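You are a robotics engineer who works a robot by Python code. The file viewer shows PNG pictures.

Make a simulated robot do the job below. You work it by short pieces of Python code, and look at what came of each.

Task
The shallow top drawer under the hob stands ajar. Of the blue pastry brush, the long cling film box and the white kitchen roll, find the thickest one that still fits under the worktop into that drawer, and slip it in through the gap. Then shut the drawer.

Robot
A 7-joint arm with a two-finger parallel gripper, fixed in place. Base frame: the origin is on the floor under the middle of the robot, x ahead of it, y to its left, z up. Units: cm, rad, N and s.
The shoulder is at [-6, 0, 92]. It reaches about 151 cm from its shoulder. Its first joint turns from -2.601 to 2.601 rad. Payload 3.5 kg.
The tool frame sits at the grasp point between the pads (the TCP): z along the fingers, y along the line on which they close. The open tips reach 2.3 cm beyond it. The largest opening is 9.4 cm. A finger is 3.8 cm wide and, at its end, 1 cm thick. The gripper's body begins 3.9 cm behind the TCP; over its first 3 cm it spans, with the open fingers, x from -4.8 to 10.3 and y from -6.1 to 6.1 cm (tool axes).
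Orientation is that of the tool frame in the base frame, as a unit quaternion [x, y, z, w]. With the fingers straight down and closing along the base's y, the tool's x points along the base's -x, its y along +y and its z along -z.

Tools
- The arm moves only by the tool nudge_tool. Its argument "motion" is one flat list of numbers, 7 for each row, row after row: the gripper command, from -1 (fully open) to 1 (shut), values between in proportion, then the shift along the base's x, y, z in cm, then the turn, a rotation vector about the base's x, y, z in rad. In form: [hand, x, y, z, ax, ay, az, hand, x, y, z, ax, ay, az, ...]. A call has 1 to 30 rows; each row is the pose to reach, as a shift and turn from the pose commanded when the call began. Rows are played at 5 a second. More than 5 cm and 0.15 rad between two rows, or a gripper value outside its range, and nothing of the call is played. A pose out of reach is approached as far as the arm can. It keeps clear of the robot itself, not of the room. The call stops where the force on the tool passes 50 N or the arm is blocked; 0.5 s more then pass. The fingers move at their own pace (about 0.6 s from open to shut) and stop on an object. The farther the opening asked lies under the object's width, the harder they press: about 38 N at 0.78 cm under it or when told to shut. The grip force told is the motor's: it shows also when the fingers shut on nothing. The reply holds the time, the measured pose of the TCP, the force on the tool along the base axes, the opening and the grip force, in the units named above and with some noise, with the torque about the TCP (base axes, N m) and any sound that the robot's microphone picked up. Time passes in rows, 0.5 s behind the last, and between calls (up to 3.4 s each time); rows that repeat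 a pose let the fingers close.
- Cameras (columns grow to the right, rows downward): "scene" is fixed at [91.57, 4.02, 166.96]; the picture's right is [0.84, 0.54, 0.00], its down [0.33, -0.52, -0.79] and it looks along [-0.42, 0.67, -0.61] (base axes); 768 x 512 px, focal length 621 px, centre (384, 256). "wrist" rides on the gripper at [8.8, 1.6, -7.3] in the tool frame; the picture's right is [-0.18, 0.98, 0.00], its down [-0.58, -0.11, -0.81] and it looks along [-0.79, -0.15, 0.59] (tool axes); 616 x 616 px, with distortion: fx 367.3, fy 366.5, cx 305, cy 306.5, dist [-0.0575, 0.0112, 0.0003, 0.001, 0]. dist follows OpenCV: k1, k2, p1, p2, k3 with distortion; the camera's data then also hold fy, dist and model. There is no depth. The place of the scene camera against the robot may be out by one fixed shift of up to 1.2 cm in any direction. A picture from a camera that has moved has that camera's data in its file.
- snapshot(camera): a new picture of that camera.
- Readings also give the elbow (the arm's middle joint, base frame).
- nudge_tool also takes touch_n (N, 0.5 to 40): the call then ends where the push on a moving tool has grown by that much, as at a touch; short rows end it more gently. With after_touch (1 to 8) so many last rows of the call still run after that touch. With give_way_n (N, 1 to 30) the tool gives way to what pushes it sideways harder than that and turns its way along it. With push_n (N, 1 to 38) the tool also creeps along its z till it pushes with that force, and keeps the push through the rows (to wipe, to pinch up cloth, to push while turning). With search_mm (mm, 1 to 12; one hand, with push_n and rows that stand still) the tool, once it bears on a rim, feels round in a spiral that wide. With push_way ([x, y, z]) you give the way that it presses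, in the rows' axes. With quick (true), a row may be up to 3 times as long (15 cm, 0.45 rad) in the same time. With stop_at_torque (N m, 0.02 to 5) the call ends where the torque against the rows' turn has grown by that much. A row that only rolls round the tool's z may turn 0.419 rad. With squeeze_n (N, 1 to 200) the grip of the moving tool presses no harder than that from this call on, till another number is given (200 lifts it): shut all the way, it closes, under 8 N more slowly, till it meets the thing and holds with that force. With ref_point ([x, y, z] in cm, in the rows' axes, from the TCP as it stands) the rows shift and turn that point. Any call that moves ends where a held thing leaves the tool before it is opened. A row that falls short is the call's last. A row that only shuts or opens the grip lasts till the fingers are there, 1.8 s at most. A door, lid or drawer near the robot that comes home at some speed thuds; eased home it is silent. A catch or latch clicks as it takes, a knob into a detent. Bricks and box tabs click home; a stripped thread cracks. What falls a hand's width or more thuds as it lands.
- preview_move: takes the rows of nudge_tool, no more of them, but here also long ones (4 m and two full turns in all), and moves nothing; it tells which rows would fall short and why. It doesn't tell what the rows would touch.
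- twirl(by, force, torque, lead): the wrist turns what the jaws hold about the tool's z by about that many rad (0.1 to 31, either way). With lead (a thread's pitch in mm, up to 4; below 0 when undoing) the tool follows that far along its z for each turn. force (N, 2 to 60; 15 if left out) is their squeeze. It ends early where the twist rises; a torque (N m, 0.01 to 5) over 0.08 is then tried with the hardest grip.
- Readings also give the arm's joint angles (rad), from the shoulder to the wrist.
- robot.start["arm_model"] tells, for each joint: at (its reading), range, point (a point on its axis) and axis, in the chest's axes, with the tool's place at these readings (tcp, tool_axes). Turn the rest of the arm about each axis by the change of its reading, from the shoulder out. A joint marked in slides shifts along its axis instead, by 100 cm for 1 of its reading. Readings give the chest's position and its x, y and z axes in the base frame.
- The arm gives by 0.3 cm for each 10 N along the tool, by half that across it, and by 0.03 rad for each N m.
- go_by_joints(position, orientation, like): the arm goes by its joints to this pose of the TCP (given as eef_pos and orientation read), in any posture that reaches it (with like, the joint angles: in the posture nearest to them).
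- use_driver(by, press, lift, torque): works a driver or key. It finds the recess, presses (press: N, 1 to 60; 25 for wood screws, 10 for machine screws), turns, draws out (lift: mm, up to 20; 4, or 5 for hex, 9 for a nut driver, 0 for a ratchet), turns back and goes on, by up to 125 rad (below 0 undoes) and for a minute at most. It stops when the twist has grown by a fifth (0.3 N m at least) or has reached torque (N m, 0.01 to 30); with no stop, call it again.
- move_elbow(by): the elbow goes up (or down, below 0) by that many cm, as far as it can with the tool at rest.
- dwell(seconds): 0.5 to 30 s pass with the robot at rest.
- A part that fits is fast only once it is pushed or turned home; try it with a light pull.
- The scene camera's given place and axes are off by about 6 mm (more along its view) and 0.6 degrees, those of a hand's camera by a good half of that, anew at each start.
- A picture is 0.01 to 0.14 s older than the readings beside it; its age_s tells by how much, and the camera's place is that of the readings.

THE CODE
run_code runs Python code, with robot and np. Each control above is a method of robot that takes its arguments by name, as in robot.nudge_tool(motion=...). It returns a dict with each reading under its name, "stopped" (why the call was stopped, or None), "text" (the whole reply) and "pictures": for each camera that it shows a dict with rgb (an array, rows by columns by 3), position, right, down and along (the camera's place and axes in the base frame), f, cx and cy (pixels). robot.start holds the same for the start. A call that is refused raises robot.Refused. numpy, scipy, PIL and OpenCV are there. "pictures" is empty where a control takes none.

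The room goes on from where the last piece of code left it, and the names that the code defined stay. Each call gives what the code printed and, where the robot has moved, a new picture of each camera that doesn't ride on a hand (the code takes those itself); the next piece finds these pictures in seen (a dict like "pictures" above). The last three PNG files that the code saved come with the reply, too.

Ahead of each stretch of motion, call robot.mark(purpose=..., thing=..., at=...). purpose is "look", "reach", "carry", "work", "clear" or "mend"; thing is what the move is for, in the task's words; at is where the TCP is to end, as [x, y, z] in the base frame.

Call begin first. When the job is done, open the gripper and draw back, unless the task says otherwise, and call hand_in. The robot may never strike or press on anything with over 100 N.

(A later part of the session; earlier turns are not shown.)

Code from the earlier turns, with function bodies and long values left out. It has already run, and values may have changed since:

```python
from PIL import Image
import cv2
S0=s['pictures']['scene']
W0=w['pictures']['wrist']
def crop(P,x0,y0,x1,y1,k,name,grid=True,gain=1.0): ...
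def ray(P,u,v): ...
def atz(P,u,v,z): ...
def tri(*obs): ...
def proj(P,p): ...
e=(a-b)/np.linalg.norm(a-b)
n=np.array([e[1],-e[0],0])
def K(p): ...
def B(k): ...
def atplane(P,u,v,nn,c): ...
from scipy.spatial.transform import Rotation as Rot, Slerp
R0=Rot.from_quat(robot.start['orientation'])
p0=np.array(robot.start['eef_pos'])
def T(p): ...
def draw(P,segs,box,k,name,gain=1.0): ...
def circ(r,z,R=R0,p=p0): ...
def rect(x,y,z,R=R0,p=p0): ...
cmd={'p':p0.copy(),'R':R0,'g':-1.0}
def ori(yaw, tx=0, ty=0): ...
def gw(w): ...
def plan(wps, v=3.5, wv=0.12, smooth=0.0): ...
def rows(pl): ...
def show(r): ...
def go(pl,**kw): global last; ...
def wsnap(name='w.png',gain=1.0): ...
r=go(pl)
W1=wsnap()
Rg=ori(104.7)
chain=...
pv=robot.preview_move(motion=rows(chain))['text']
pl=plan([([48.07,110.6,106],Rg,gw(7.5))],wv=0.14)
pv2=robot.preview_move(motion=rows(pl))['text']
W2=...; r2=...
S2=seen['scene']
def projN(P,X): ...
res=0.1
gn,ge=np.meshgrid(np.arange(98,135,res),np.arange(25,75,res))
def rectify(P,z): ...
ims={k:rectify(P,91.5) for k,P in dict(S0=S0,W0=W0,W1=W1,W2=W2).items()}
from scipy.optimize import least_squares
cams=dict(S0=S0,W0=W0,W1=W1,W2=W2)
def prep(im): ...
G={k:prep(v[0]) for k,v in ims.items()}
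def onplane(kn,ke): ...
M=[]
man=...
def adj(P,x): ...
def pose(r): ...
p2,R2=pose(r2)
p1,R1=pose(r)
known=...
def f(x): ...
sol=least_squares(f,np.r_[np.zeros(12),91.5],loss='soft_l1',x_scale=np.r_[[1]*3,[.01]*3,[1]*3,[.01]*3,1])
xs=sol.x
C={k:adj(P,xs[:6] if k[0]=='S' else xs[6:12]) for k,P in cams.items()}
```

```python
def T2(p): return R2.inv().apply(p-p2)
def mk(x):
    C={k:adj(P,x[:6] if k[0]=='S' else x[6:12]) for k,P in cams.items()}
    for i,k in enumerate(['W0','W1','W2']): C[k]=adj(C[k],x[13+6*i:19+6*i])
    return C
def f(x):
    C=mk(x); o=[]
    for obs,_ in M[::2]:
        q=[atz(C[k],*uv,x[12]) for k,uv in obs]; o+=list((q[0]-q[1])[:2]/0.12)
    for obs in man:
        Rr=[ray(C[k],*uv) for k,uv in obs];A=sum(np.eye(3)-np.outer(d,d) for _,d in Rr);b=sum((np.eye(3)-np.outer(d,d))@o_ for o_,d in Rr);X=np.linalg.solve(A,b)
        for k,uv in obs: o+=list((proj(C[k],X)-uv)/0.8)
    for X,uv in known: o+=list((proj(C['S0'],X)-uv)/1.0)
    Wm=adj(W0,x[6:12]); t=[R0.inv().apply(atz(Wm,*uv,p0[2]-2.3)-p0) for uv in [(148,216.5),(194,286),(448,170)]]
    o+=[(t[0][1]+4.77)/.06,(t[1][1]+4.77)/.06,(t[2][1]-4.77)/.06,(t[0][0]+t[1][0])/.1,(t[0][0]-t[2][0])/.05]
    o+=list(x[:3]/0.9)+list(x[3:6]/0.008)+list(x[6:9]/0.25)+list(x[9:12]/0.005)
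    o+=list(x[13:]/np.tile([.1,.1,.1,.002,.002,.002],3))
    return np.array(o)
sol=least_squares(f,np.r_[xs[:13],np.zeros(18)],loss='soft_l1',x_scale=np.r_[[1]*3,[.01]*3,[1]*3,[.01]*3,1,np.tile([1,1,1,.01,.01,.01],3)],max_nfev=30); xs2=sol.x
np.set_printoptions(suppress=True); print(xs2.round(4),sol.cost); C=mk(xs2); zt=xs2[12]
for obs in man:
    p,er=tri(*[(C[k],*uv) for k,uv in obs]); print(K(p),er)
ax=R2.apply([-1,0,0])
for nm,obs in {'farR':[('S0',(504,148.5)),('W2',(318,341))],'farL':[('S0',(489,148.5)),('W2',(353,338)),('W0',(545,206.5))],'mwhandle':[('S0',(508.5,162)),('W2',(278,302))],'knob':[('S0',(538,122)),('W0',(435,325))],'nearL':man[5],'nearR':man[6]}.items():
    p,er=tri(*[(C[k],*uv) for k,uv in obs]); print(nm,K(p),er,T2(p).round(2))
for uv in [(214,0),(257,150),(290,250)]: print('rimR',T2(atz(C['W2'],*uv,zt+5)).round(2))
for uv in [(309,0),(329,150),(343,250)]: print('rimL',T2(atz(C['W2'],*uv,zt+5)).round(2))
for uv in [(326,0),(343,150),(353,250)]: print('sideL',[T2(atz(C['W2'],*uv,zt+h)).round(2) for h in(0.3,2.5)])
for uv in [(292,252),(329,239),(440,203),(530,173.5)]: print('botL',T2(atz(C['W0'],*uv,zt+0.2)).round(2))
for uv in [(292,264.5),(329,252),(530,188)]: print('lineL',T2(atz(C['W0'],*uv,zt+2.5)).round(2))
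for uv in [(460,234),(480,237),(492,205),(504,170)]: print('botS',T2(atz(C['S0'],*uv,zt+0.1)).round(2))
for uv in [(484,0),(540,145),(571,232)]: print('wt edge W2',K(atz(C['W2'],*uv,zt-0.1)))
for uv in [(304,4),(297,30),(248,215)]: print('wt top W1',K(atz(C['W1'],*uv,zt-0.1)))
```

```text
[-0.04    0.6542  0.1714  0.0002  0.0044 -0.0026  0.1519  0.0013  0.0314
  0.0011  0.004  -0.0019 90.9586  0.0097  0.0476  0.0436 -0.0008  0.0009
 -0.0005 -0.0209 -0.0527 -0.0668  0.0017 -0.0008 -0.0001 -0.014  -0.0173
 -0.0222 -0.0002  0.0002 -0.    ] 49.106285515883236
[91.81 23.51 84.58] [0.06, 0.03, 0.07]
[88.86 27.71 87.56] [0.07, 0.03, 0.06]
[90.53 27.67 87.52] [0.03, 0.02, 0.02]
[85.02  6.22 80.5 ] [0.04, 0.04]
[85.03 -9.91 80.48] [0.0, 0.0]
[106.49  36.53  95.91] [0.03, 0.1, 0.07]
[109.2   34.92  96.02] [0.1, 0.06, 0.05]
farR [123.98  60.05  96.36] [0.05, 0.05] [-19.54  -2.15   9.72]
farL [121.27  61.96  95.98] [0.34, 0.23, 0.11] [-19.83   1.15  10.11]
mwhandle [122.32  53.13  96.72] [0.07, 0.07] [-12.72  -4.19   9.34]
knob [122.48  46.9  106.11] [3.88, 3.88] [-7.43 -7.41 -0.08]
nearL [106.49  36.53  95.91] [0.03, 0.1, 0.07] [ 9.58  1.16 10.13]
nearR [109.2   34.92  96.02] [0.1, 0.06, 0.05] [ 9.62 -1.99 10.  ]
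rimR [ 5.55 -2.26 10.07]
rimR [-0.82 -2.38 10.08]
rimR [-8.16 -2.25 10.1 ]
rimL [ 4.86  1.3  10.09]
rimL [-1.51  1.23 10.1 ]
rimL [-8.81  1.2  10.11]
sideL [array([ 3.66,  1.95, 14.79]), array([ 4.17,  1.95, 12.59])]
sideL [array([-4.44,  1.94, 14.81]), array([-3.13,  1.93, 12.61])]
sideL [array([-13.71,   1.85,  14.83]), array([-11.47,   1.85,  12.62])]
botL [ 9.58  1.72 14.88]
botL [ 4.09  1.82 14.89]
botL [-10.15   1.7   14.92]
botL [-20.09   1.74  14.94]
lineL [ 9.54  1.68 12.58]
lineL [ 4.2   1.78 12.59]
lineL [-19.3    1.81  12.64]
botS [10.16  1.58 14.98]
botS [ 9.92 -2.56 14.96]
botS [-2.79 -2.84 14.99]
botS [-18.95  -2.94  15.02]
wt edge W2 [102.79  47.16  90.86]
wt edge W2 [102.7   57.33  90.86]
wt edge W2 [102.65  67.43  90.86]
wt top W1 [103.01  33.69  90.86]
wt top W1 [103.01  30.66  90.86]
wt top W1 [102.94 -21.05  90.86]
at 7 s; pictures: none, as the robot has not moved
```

```python
cmd['p']=np.array([48.26,110.63,106.04])
pg=p2+R2.apply([-4.0,-0.5,0]); pg[2]=94.4; print(pg,K(pg))
robot.mark(purpose='reach',thing='long cling film box',at=[float(v) for v in pg])
pl=plan([(pg+[0,0,5.5],Rg,gw(7.3)),(pg,Rg,gw(7.3))],v=2.0,smooth=1.0)
r3=go(pl); W3=wsnap(gain=1.3)
```

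```text
[ 47.76213461 114.6250804   94.4       ] [114.77  47.41  94.4 ]
{'stopped': None, 't': 9.5, 'eef_pos': [47.74, 114.4, 94.72], 'orientation': [0.792, -0.61, -0.001, 0.0], 'wrist_force': [0.5, 0.3, -0.4], 'ft_torque': [-0.01, -0.01, 0.0], 'grip_width': 7.4, 'grip_force': 0.1, 'joint angles': [-1.131, 1.73, 0.37, 0.37, 0.003, -1.728, -0.696], 'elbow': [43.63, 105.32, 110.22], "joints allow a turn about the tool's z of": [3.665, -2.269]} K [114.6   47.26  94.72]
at 10 s; pictures: scene, w.png
```

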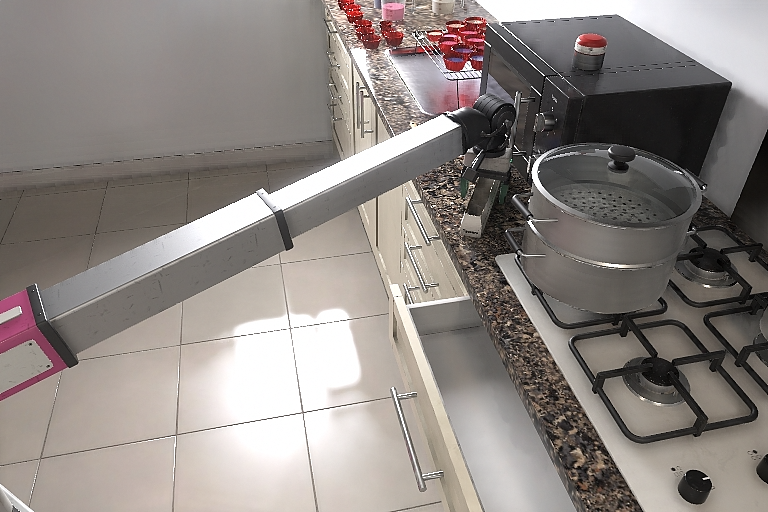

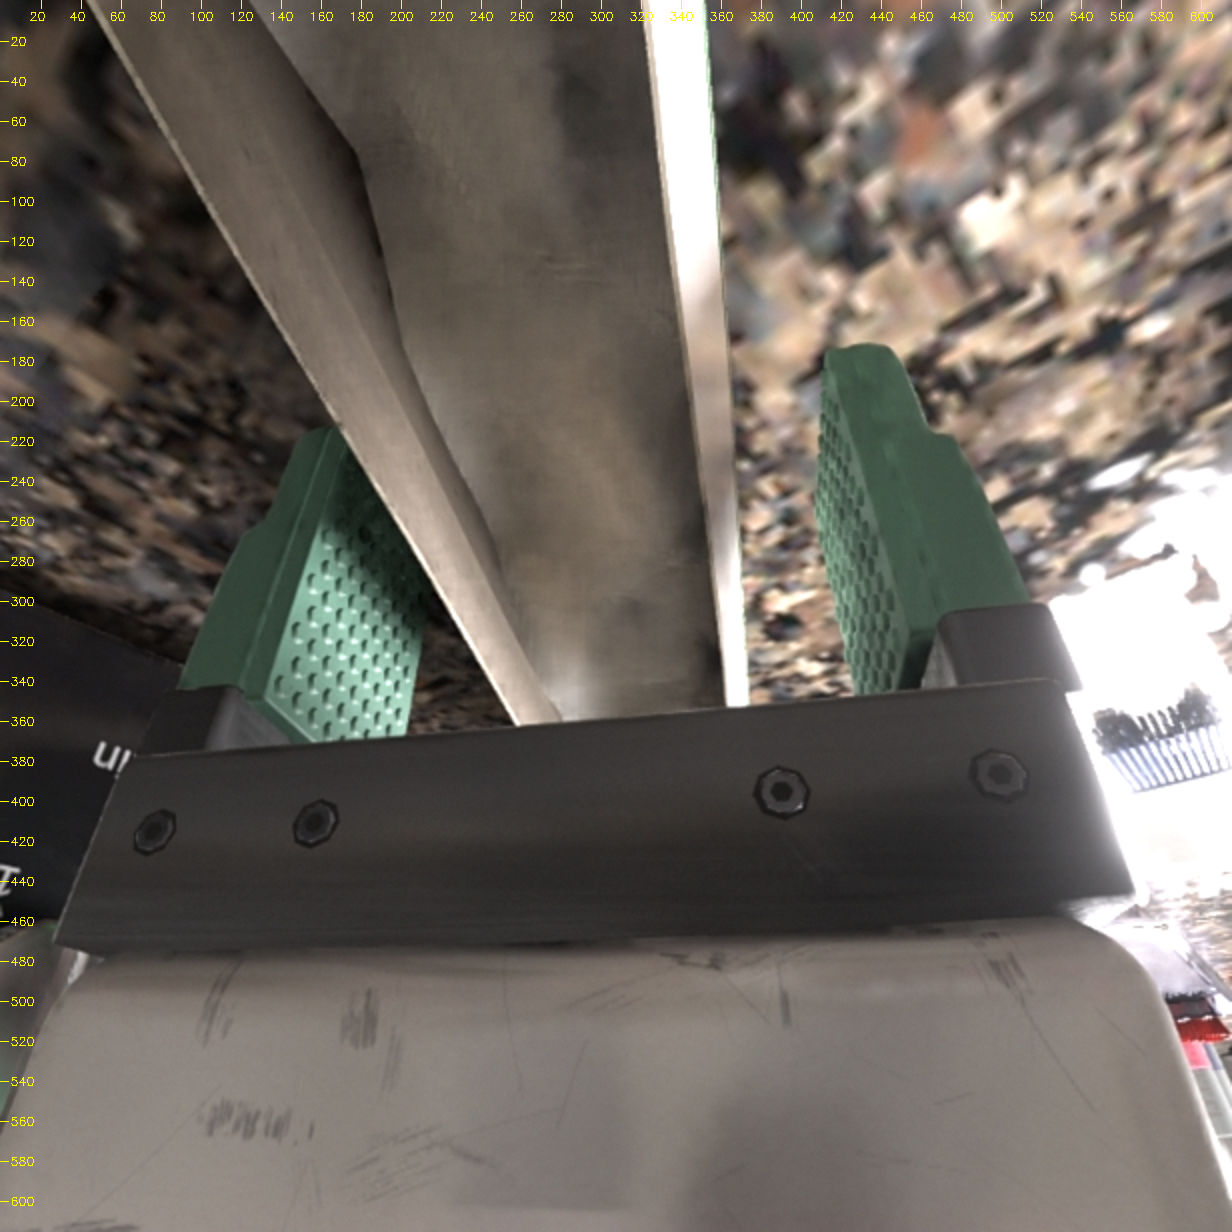

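```python
r4=go([(cmd['p'],cmd['R'],1.0)]*2,squeeze_n=15); W4=wsnap(gain=1.3)
```

```text
{'stopped': None, 't': 11.7, 'eef_pos': [47.82, 114.34, 94.55], 'orientation': [0.791, -0.612, 0.001, 0.001], 'wrist_force': [0.6, 0.4, 1.2], 'mean force': [0.19, 0.1, 0.07], 'ft_torque': [-0.01, 0.01, -0.04], 'grip_width': 4.77, 'grip_force': 15.1, 'joint angles': [-1.131, 1.728, 0.37, 0.37, 0.0, -1.731, -0.695], 'elbow': [43.56, 105.68, 110.67], "joints allow a turn about the tool's z of": [3.665, -2.269]} K [114.61  47.16  94.55]
at 12 s; pictures: scene, w.png
```

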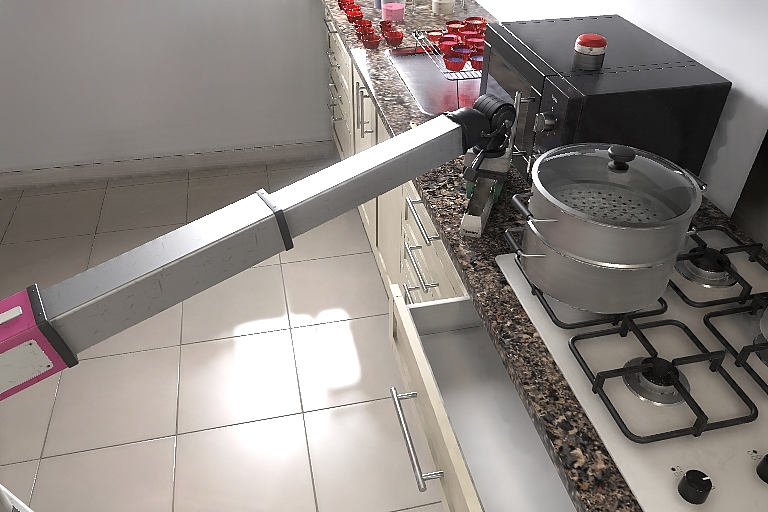

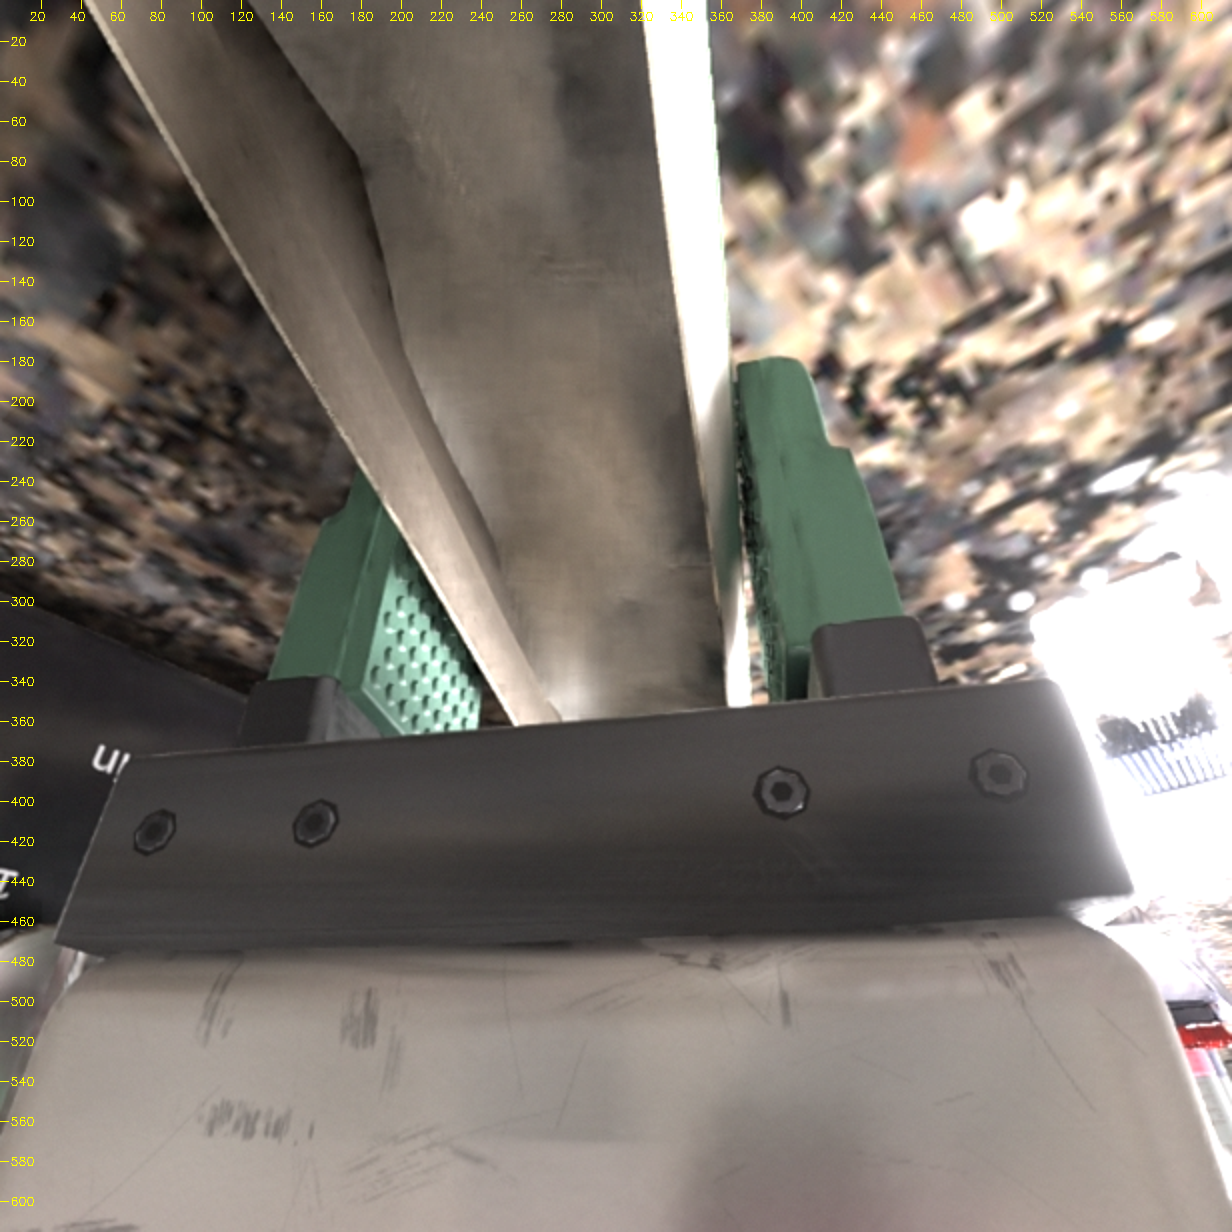

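```python
cmd['p']=np.array([47.79,114.38,94.58])
Rp=ori(135)
pl=plan([(B([113.3,47.3,96.6]),ori(106),1),(B([107,46,99]),ori(120),1),(B([97.3,37,99]),Rp,1),(B([97.3,2,99]),Rp,1),(B([97.3,-2.5,95.5]),Rp,1)],v=3.2,wv=0.11,smooth=1.0)
print(len(pl)); print(np.array([K(p) for p,_,_ in pl[:8]]))
pv=robot.preview_move(motion=rows(pl))['text']; print(pv)
if 'every row' in pv:
    robot.mark(purpose='carry',thing='long cling film box',at=[float(v) for v in B([97.3,-2.5,80.2])])
    r5=go(pl); W5=wsnap(gain=1.2)
```

```text
22
[[114.16  47.24  95.28]
 [112.37  47.03  96.63]
 [109.74  46.56  97.95]
 [107.07  45.52  98.71]
 [104.61  43.79  99.  ]
 [102.29  41.63  99.  ]
 [ 99.96  39.47  99.  ]
 [ 98.14  37.09  99.  ]]
every row is in reach
{'stopped': None, 't': 16.6, 'eef_pos': [70.48, 67.2, 95.55], 'orientation': [0.924, -0.383, 0.001, 0.0], 'wrist_force': [-0.1, -0.3, -1.6], 'ft_torque': [-0.02, -0.04, 0.03], 'grip_width': 4.77, 'grip_force': 15.7, 'joint angles': [-0.719, 1.773, 0.25, 0.25, -0.002, -1.773, -1.635], 'elbow': [63.05, 60.56, 110.97], "joints allow a turn about the tool's z of": [4.538, -1.222]} K [97.36 -2.21 95.55]
at 17 s; pictures: scene, w.png
```

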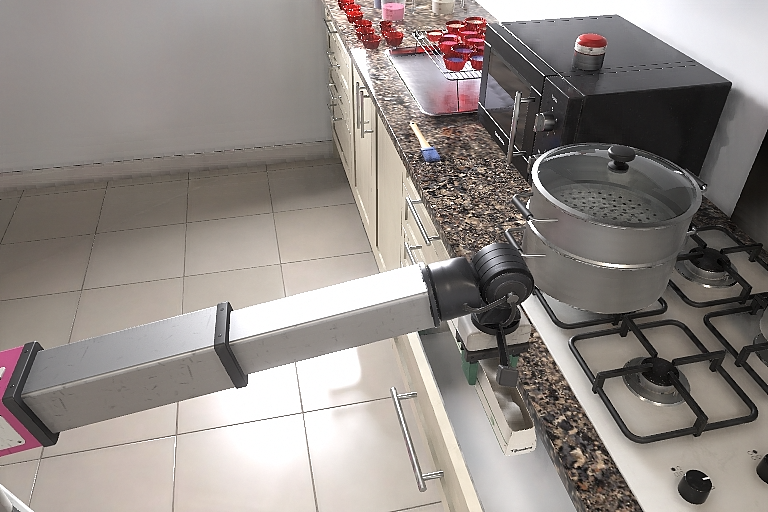

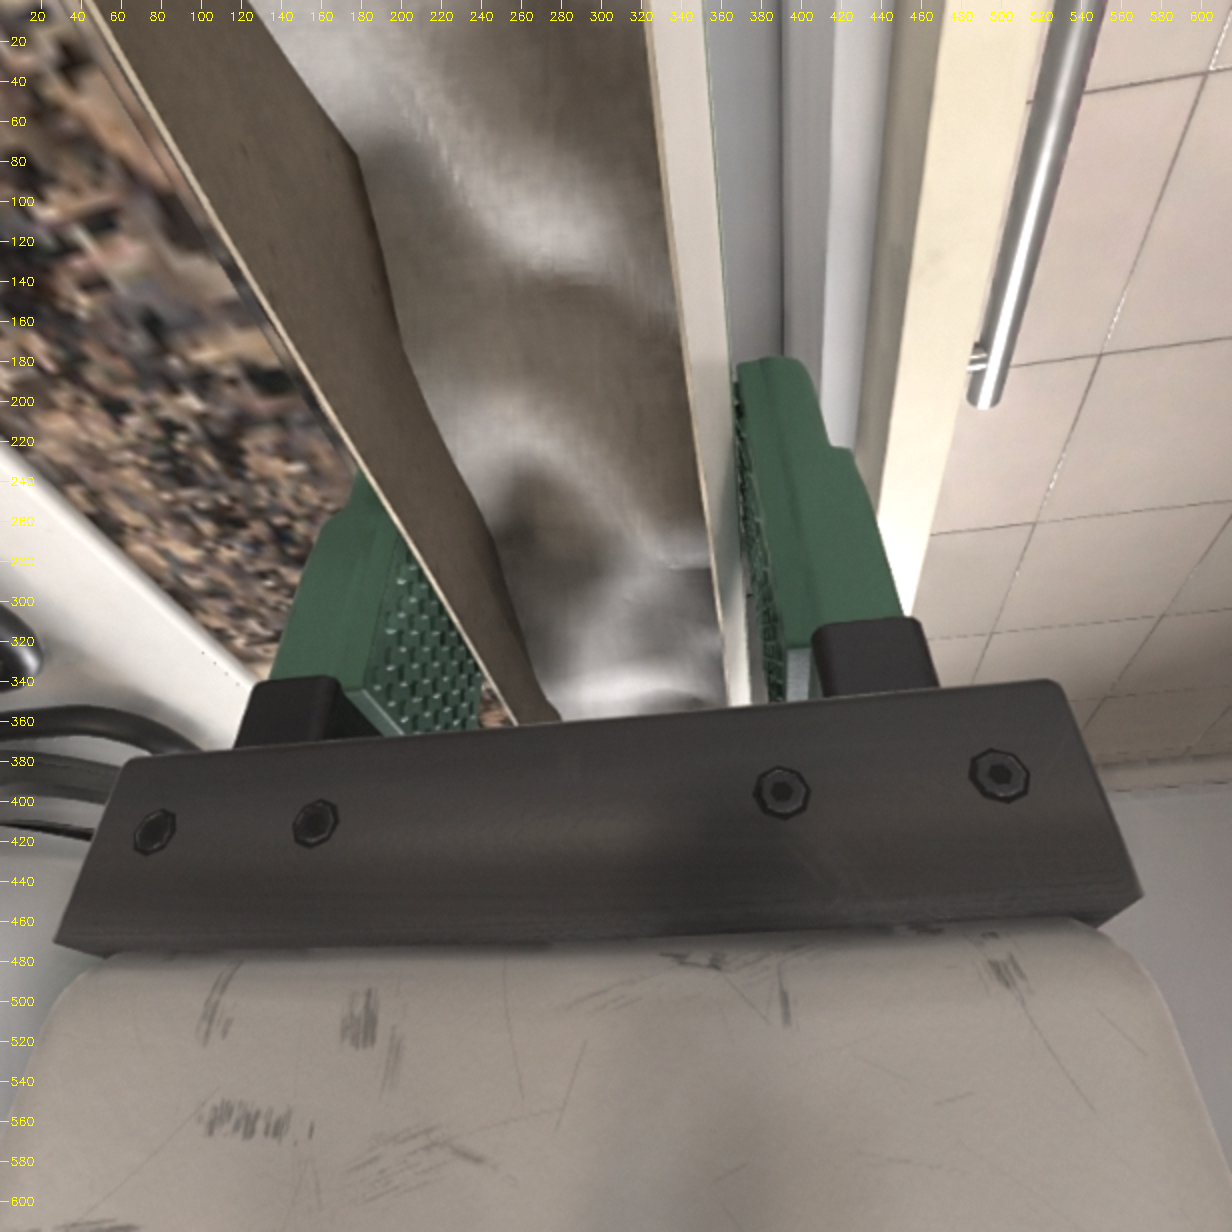

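```python
S5=seen['scene']; p5,R5=pose(r5); A5=adj(W5,xs2[6:12])
def T5(p): return R5.inv().apply(p-p5).round(2)
for nm,z,uvs in [('floor',76.6,[(390,10),(390,170)]),('wall in',84.58,[(417,10),(412,170)]),('wall out',84.58,[(446,10),(431,180)]),('front in',87.54,[(472,10),(449,200)]),('front out',87.54,[(520,10),(477,200)]),('wt',90.95,[(30,0),(108,125),(165,220)]),('handle',80.5,[(538,10),(492,195)]),('hob',91.0,[(0,224),(125,339)])]:
    print(nm,[(K(atz(A5,*uv,z)),T5(atz(A5,*uv,z))[1]) for uv in uvs])
print('floor z',K(atplane(C['S0'],420,335.3,e,23.5)))
SA=adj(S5,xs2[:6])
draw(SA,[rect(2.4,4.85,-3.9,R5,p5),rect(2.4,4.85,-10,R5,p5),[B([102.8,-20,91]),B([102.8,30,91])],[B([91.8,-20,84.6]),B([91.8,23.5,84.6])]],(420,230,580,470),5,'a.png',1.2)
```

```text
floor [(array([91.8 , -4.11, 76.6 ]), np.float64(5.57)), (array([91.89,  6.68, 76.6 ]), np.float64(5.48))]
wall in [(array([91.84, -6.08, 84.58]), np.float64(5.52)), (array([91.77,  1.44, 84.58]), np.float64(5.59))]
wall out [(array([90.68, -5.89, 84.58]), np.float64(6.68)), (array([90.67,  2.28, 84.58]), np.float64(6.69))]
front in [(array([90.59, -6.61, 87.54]), np.float64(6.78)), (array([90.46,  1.44, 87.54]), np.float64(6.9))]
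front out [(array([88.97, -6.35, 87.54]), np.float64(8.4)), (array([89.05,  1.68, 87.54]), np.float64(8.31))]
wt [(array([102.99, -10.04,  90.95]), np.float64(-5.62)), (array([102.92,  -6.57,  90.95]), np.float64(-5.56)), (array([102.96,  -2.46,  90.95]), np.float64(-5.6))]
handle [(array([85.06, -3.99, 80.5 ]), np.float64(12.31)), (array([85.06,  7.34, 80.5 ]), np.float64(12.3))]
hob [(array([110.06,  -3.73,  91.  ]), np.float64(-12.69)), (array([109.98,   5.76,  91.  ]), np.float64(-12.62))]
floor z [94.42 23.5  76.53]
at 17 s; pictures: a.png
```

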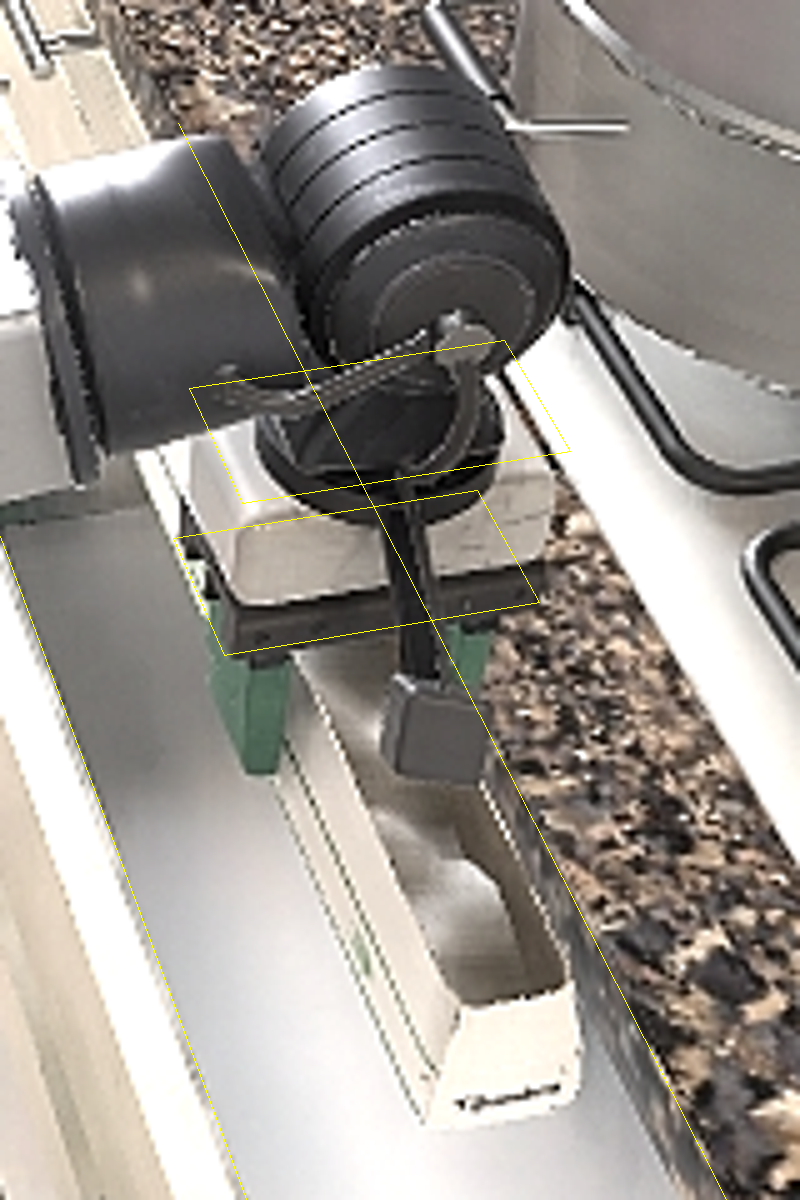

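```python
tgt=B([97.22,-2.5,79.7])
pl=plan([(tgt,Rp,1)],v=0.6); print(len(pl))
r6=go(pl,touch_n=4); W6=wsnap(gain=1.2)
```

```text
29
t: 23.7
eef_pos: [70.56, 67.08, 80.26]
orientation: [0.924, -0.383, 0.001, 0.0]
wrist_force: [0.2, -0.2, -1.5]
ft_torque: [0.02, 0.04, -0.05]
grip_width: 4.77
grip_force: 15.6
joint angles: [-0.719, 1.627, 0.239, 0.239, -0.002, -1.625, -1.635]
elbow: [63.04, 60.46, 97.1]
joints allow a turn about the tool's z of: [4.538, -1.222]
chest position: [-6.1, 0.12, 91.95]
chest axes: [[1.0, 0.0, 0.0002], [0.0, 1.0, -0.0014], [-0.0002, 0.0014, 1.0]]
stopped in row 29: the force on the tool changed by as much as was asked; the commanded pose now lies on the row's line, as far along as the tool got
{'stopped': "stopped in row 29: the force on the tool changed by as much as was asked; the commanded pose now lies on the row's line, as far along as the tool got", 't': 23.7, 'eef_pos': [70.56, 67.08, 80.26], 'orientation': [0.924, -0.383, 0.001, 0.0], 'wrist_force': [0.2, -0.2, -1.5], 'ft_torque': [0.02, 0.04, -0.05], 'grip_width': 4.77, 'grip_force': 15.6, 'joint angles': [-0.719, 1.627, 0.239, 0.239, -0.002, -1.625, -1.635], 'elbow': [63.04, 60.46, 97.1], "joints allow a turn about the tool's z of": [4.538, -1.222], 'stopped in row 29': "the force on the tool changed by as much as was asked; the commanded pose now lies on the row's line, as far along as the tool got"} K [97.33 -2.35 80.26]
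at 24 s; pictures: scene, w.png
```

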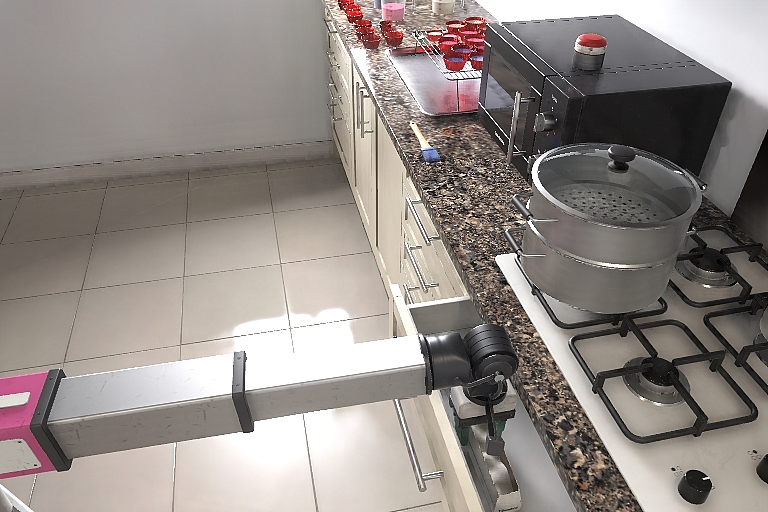

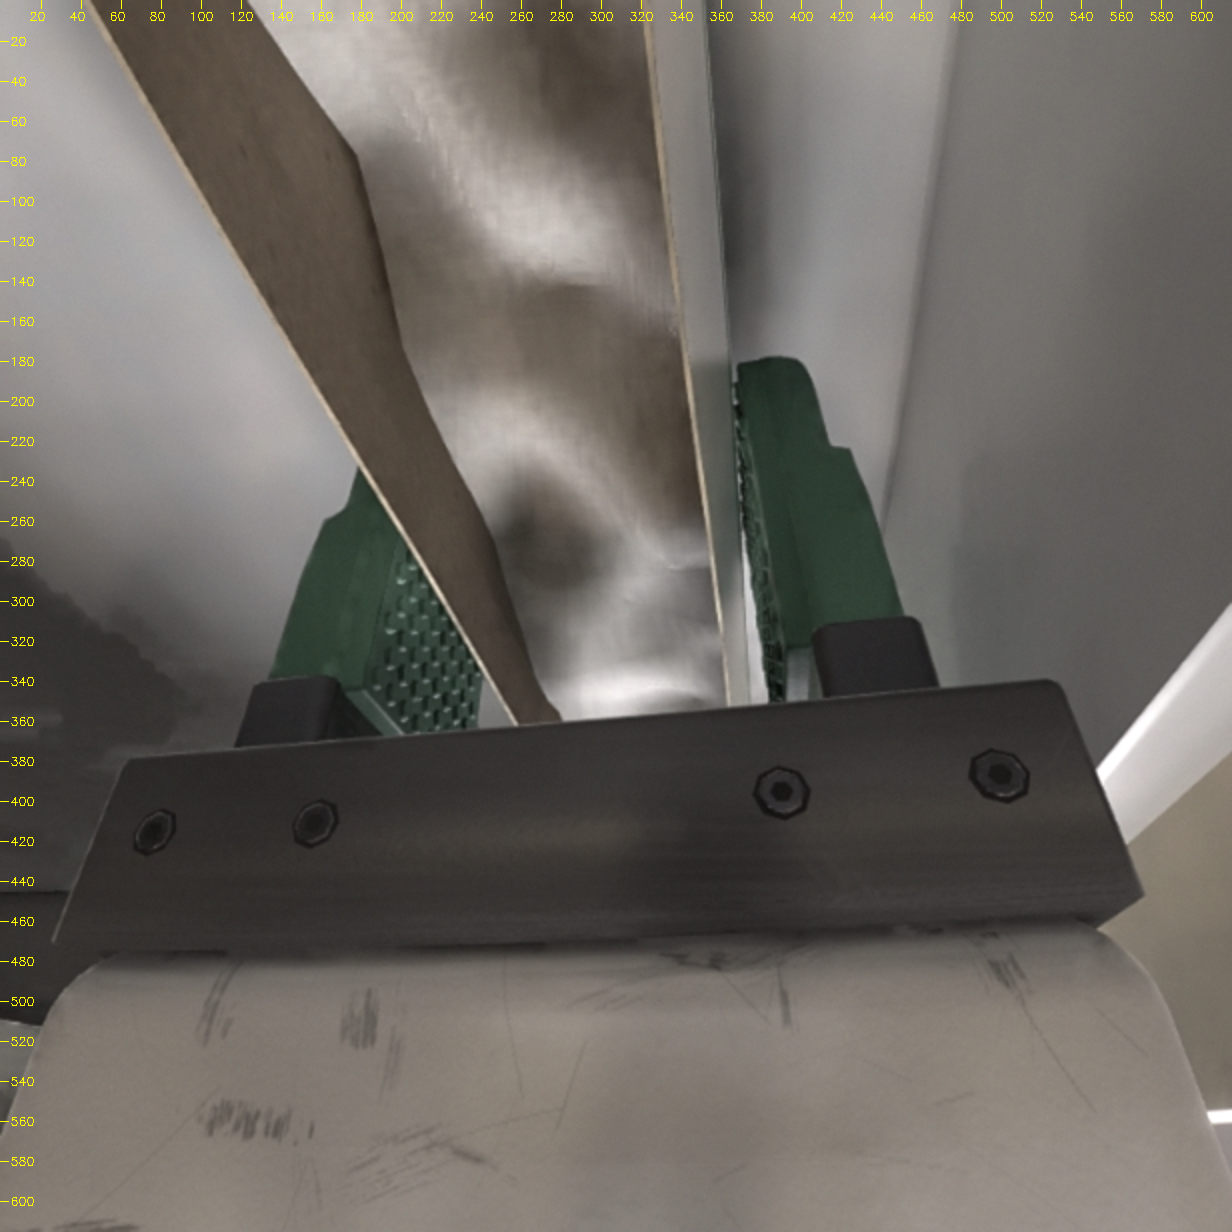

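```python
for nm,obs in {'neighbour post':[('S0',(426,238.3)),('W0',(329,125.5))],'neighbour post foot':[('S0',(438.5,236.5)),('W0',(349,136))]}.items():
    p,er=tri(*[(C[k],*uv) for k,uv in obs]); print(nm,K(p),er)
up=cmd['p'].copy(); up[2]=93.0
robot.mark(purpose='clear',thing='long cling film box',at=[float(v) for v in up])
g=gw(6.2)
r7=go([(cmd['p'],cmd['R'],g)])
if r7['grip_width']>5.8 and not r7['stopped']:
    r8=go(plan([(up,cmd['R'],g)],v=2.5)); W8=wsnap(gain=1.2)
```

```text
neighbour post [102.83  49.77  80.76] [0.05, 0.05]
neighbour post foot [105.94  50.07  80.58] [0.03, 0.03]
{'stopped': None, 't': 24.4, 'eef_pos': [70.49, 66.99, 80.42], 'orientation': [0.924, -0.383, 0.002, 0.0], 'wrist_force': [0.3, 1.4, 0.1], 'mean force': [-0.31, 0.04, -0.33], 'ft_torque': [0.03, -0.01, 0.02], 'grip_width': 6.14, 'grip_force': 0.1, 'joint angles': [-0.719, 1.627, 0.239, 0.239, -0.002, -1.627, -1.635], 'elbow': [63.19, 60.42, 96.97], "joints allow a turn about the tool's z of": [4.538, -1.222]} K [97.22 -2.37 80.42]
{'stopped': None, 't': 26.4, 'eef_pos': [70.37, 67.1, 93.17], 'orientation': [0.924, -0.383, 0.002, 0.0], 'wrist_force': [0.8, -0.7, -1.1], 'ft_torque': [0.02, 0.01, 0.01], 'grip_width': 6.14, 'grip_force': 0.0, 'joint angles': [-0.721, 1.751, 0.246, 0.246, -0.002, -1.749, -1.634], 'elbow': [62.96, 60.42, 108.46], "joints allow a turn about the tool's z of": [4.538, -1.222]} K [97.21 -2.2  93.17]
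at 26 s; pictures: scene, w.png
```

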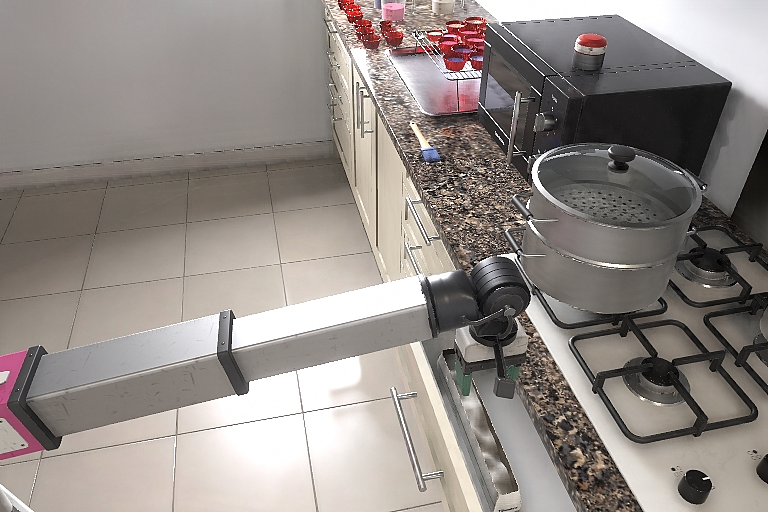

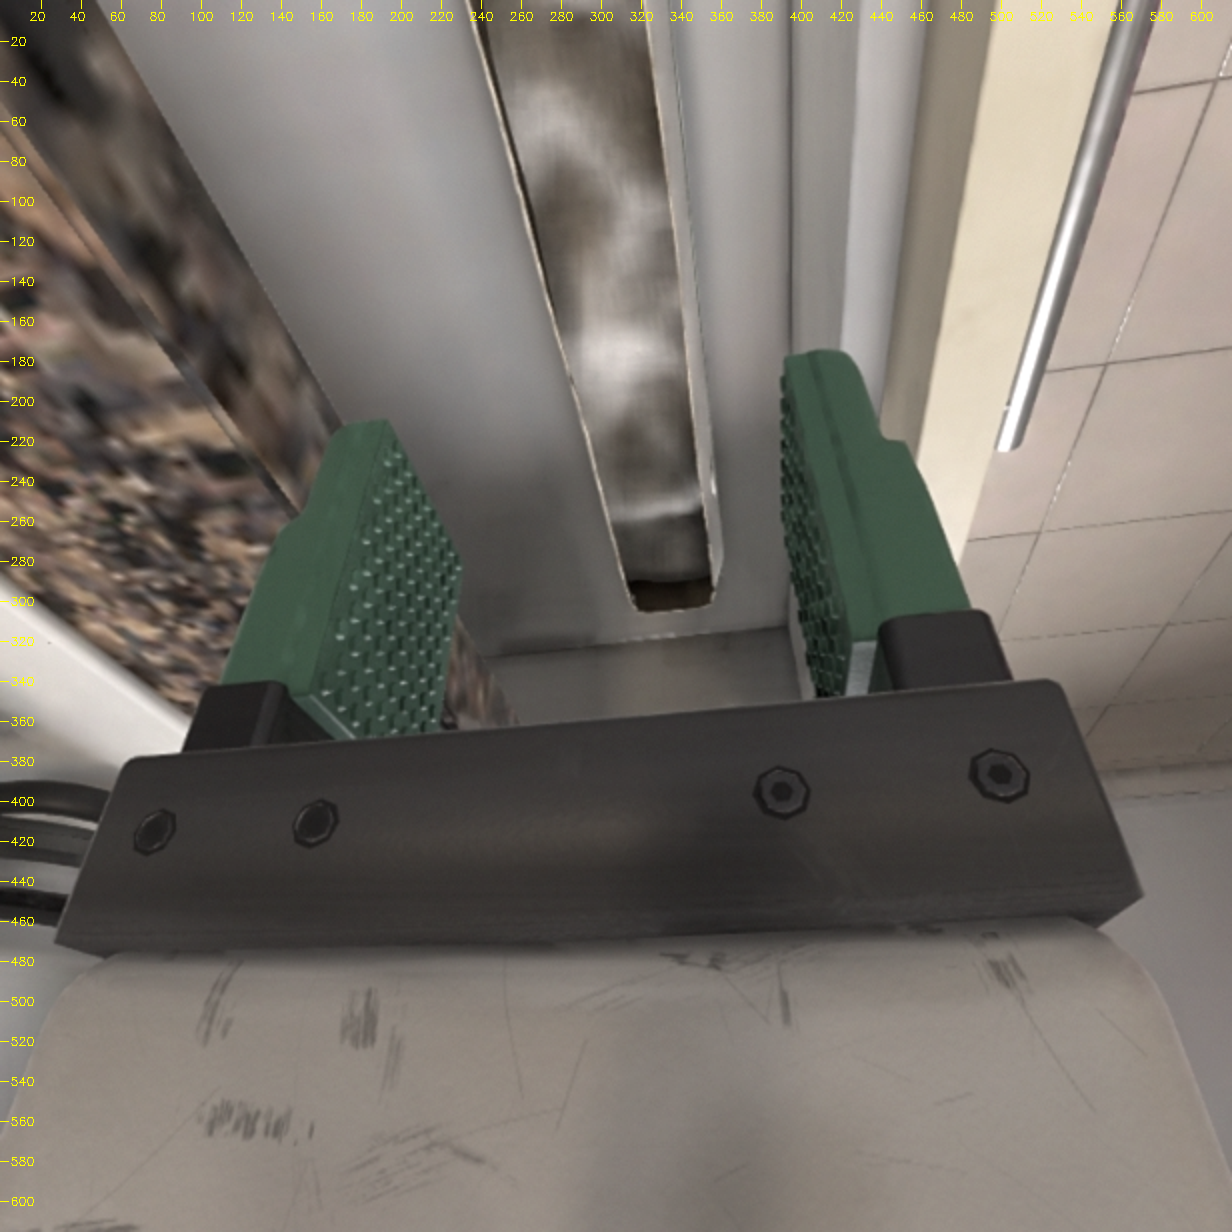

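```python
cmd['p']=np.array([70.39,67.08,93.14])
Rc=ori(135,60); print(K(Rc.apply([0,0,1])))
pre=B([80.8,-1.85,81.95])
pl=plan([(B([86,-2,93]),ori(135,25),1),(B([80.5,-1.85,88]),ori(135,45),1),(pre,Rc,1)],v=3.2,wv=0.125,smooth=1.2)
print(np.array([K(p) for p,_,_ in pl]))
pv=robot.preview_move(motion=rows(pl+[(B([101,-1.85,81.95]),Rc,1)]))['text']; print(pv)
if 'every row' in pv:
    robot.mark(purpose='reach',thing='top drawer under the hob',at=[float(v) for v in pre])
    r9=go(pl); W9=wsnap(gain=1.2)
```

```text
[ 0.87  0.   -0.5 ]
[[96.44 -2.22 93.13]
 [94.19 -2.17 93.1 ]
 [91.2  -2.11 93.06]
 [88.32 -2.05 92.89]
 [85.81 -1.99 92.18]
 [83.7  -1.94 90.9 ]
 [82.03 -1.89 89.15]
 [81.01 -1.86 87.05]
 [80.67 -1.85 84.61]
 [80.77 -1.85 82.6 ]
 [80.8  -1.85 81.95]]
every row is in reach
{'stopped': None, 't': 29.0, 'eef_pos': [58.53, 55.64, 81.71], 'orientation': [0.802, -0.332, 0.192, -0.458], 'wrist_force': [-0.3, -0.2, 0.8], 'ft_torque': [0.02, -0.01, 0.03], 'grip_width': 1.37, 'grip_force': 0.0, 'joint angles': [-0.695, 1.55, 0.082, 0.082, 0.155, -0.515, -1.754], 'elbow': [40.28, 38.48, 91.1], "joints allow a turn about the tool's z of": [4.712, -1.222]} K [80.73 -1.95 81.71]
at 29 s; pictures: scene, w.png
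```

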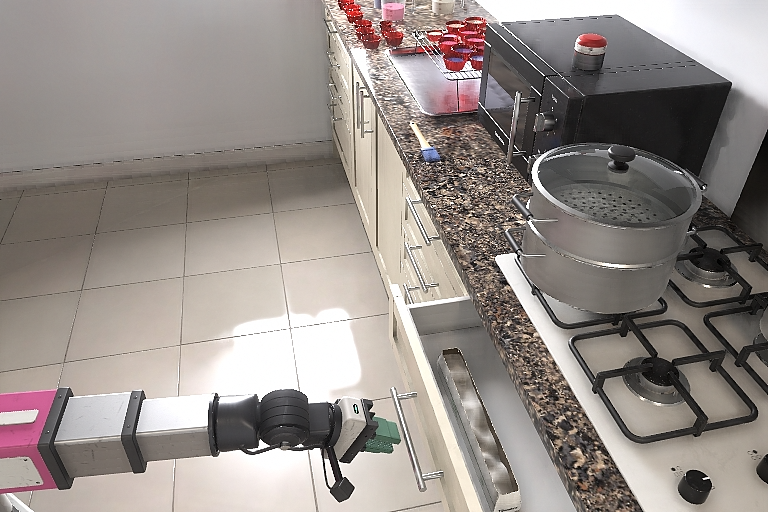

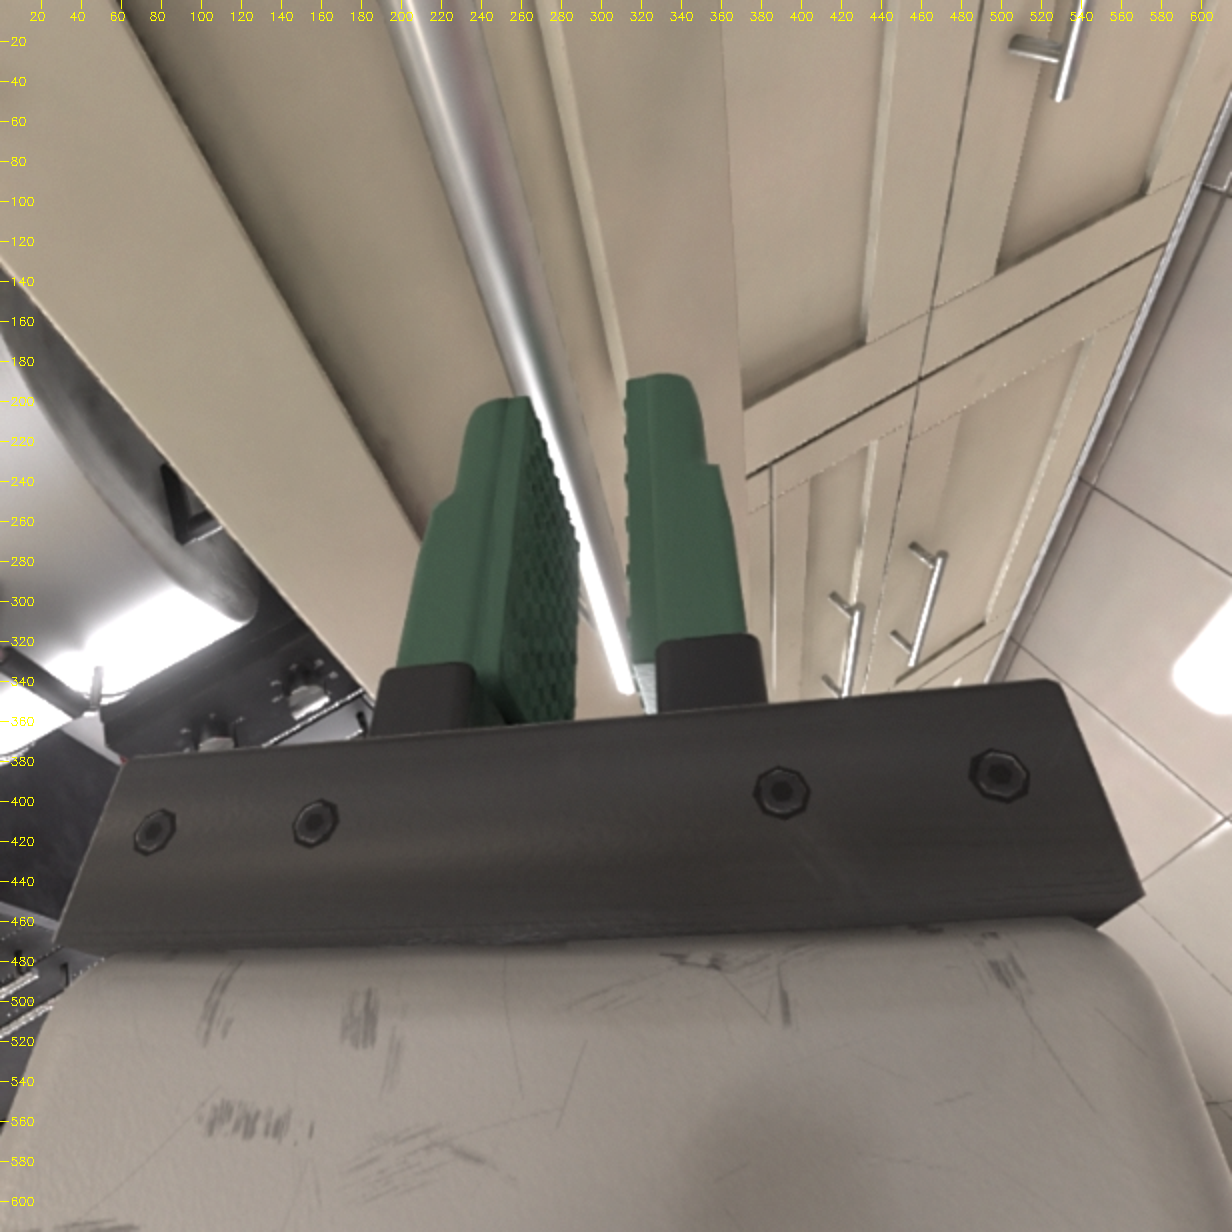

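```python
A9=adj(W9,xs2[6:12])
for uv in [(207,0),(258,150),(312,340)]: print('bar',K(atplane(A9,*uv,n,85.06)))
for uv in [(0,130),(180,345)]: print('front top',K(atplane(A9,*uv,n,88.9)))
for uv in [(360,10),(371,200)]: print('front bottom',K(atplane(A9,*uv,n,88.9)))
for uv in [(380,235),(460,189),(580,122)]: print('closed fronts',K(atplane(A9,*uv,e,27.9)))
s=robot.snapshot(camera='wrist'); print(s['text']); crop(s['pictures']['wrist'],150,150,450,400,3,'w.png')
```

```text
bar [85.06 -8.76 80.64]
bar [85.06 -4.47 80.49]
bar [85.06  7.88 80.68]
front top [88.9  -6.95 87.51]
front top [88.9   6.74 87.63]
front bottom [88.9  -6.05 73.38]
front bottom [88.9   3.74 73.32]
closed fronts [106.7   27.9   59.53]
closed fronts [106.88  27.9   43.67]
closed fronts [106.87  27.9   15.33]
taken
at 29 s; pictures: w.png
```

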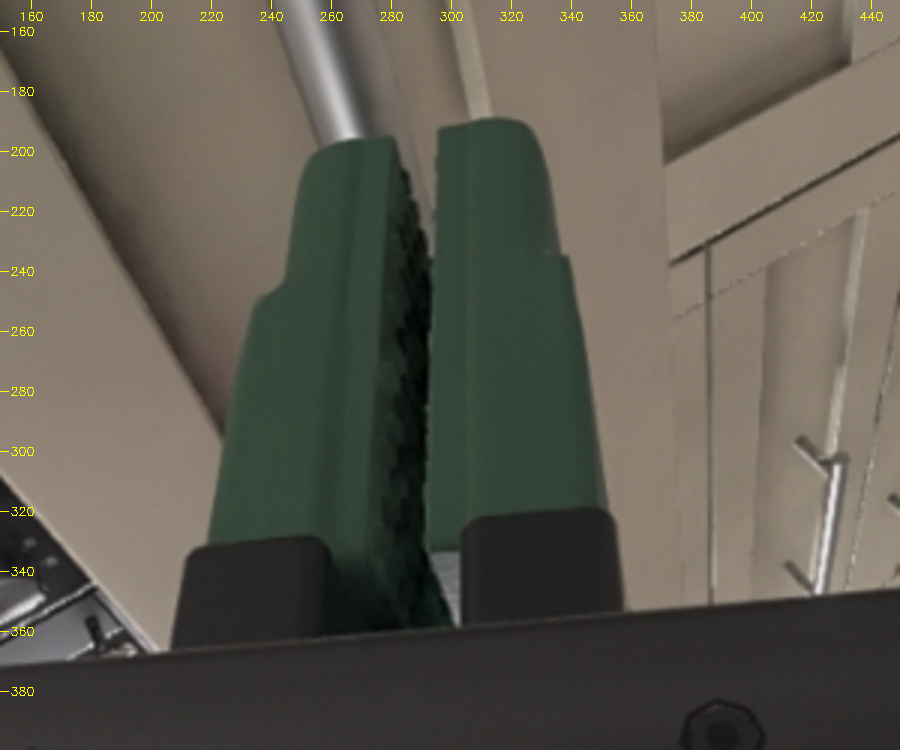

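```python
cmd['p']=B([80.75,-1.92,81.78])
robot.mark(purpose='work',thing='top drawer under the hob',at=[float(v) for v in B([100.5,-1.85,82.0])])
pl=plan([(B([82.3,-1.85,82.0]),Rc,1),(B([98.3,-1.85,82.0]),Rc,1)],v=1.1); print(len(pl))
r10=go(pl); W10=wsnap(gain=1.2)
```

```text
18
{'stopped': None, 't': 33.4, 'eef_pos': [70.98, 68.0, 82.19], 'orientation': [0.802, -0.331, 0.191, -0.459], 'wrist_force': [-4.3, -3.5, 1.2], 'ft_torque': [-0.09, 0.07, 0.06], 'grip_width': 0.02, 'grip_force': 29.6, 'joint angles': [-0.714, 1.559, 0.169, 0.169, 0.126, -0.522, -1.717], 'elbow': [52.74, 51.0, 91.16], "joints allow a turn about the tool's z of": [4.712, -1.222]} K [98.28 -2.   82.19]
at 33 s; pictures: scene, w.png
```

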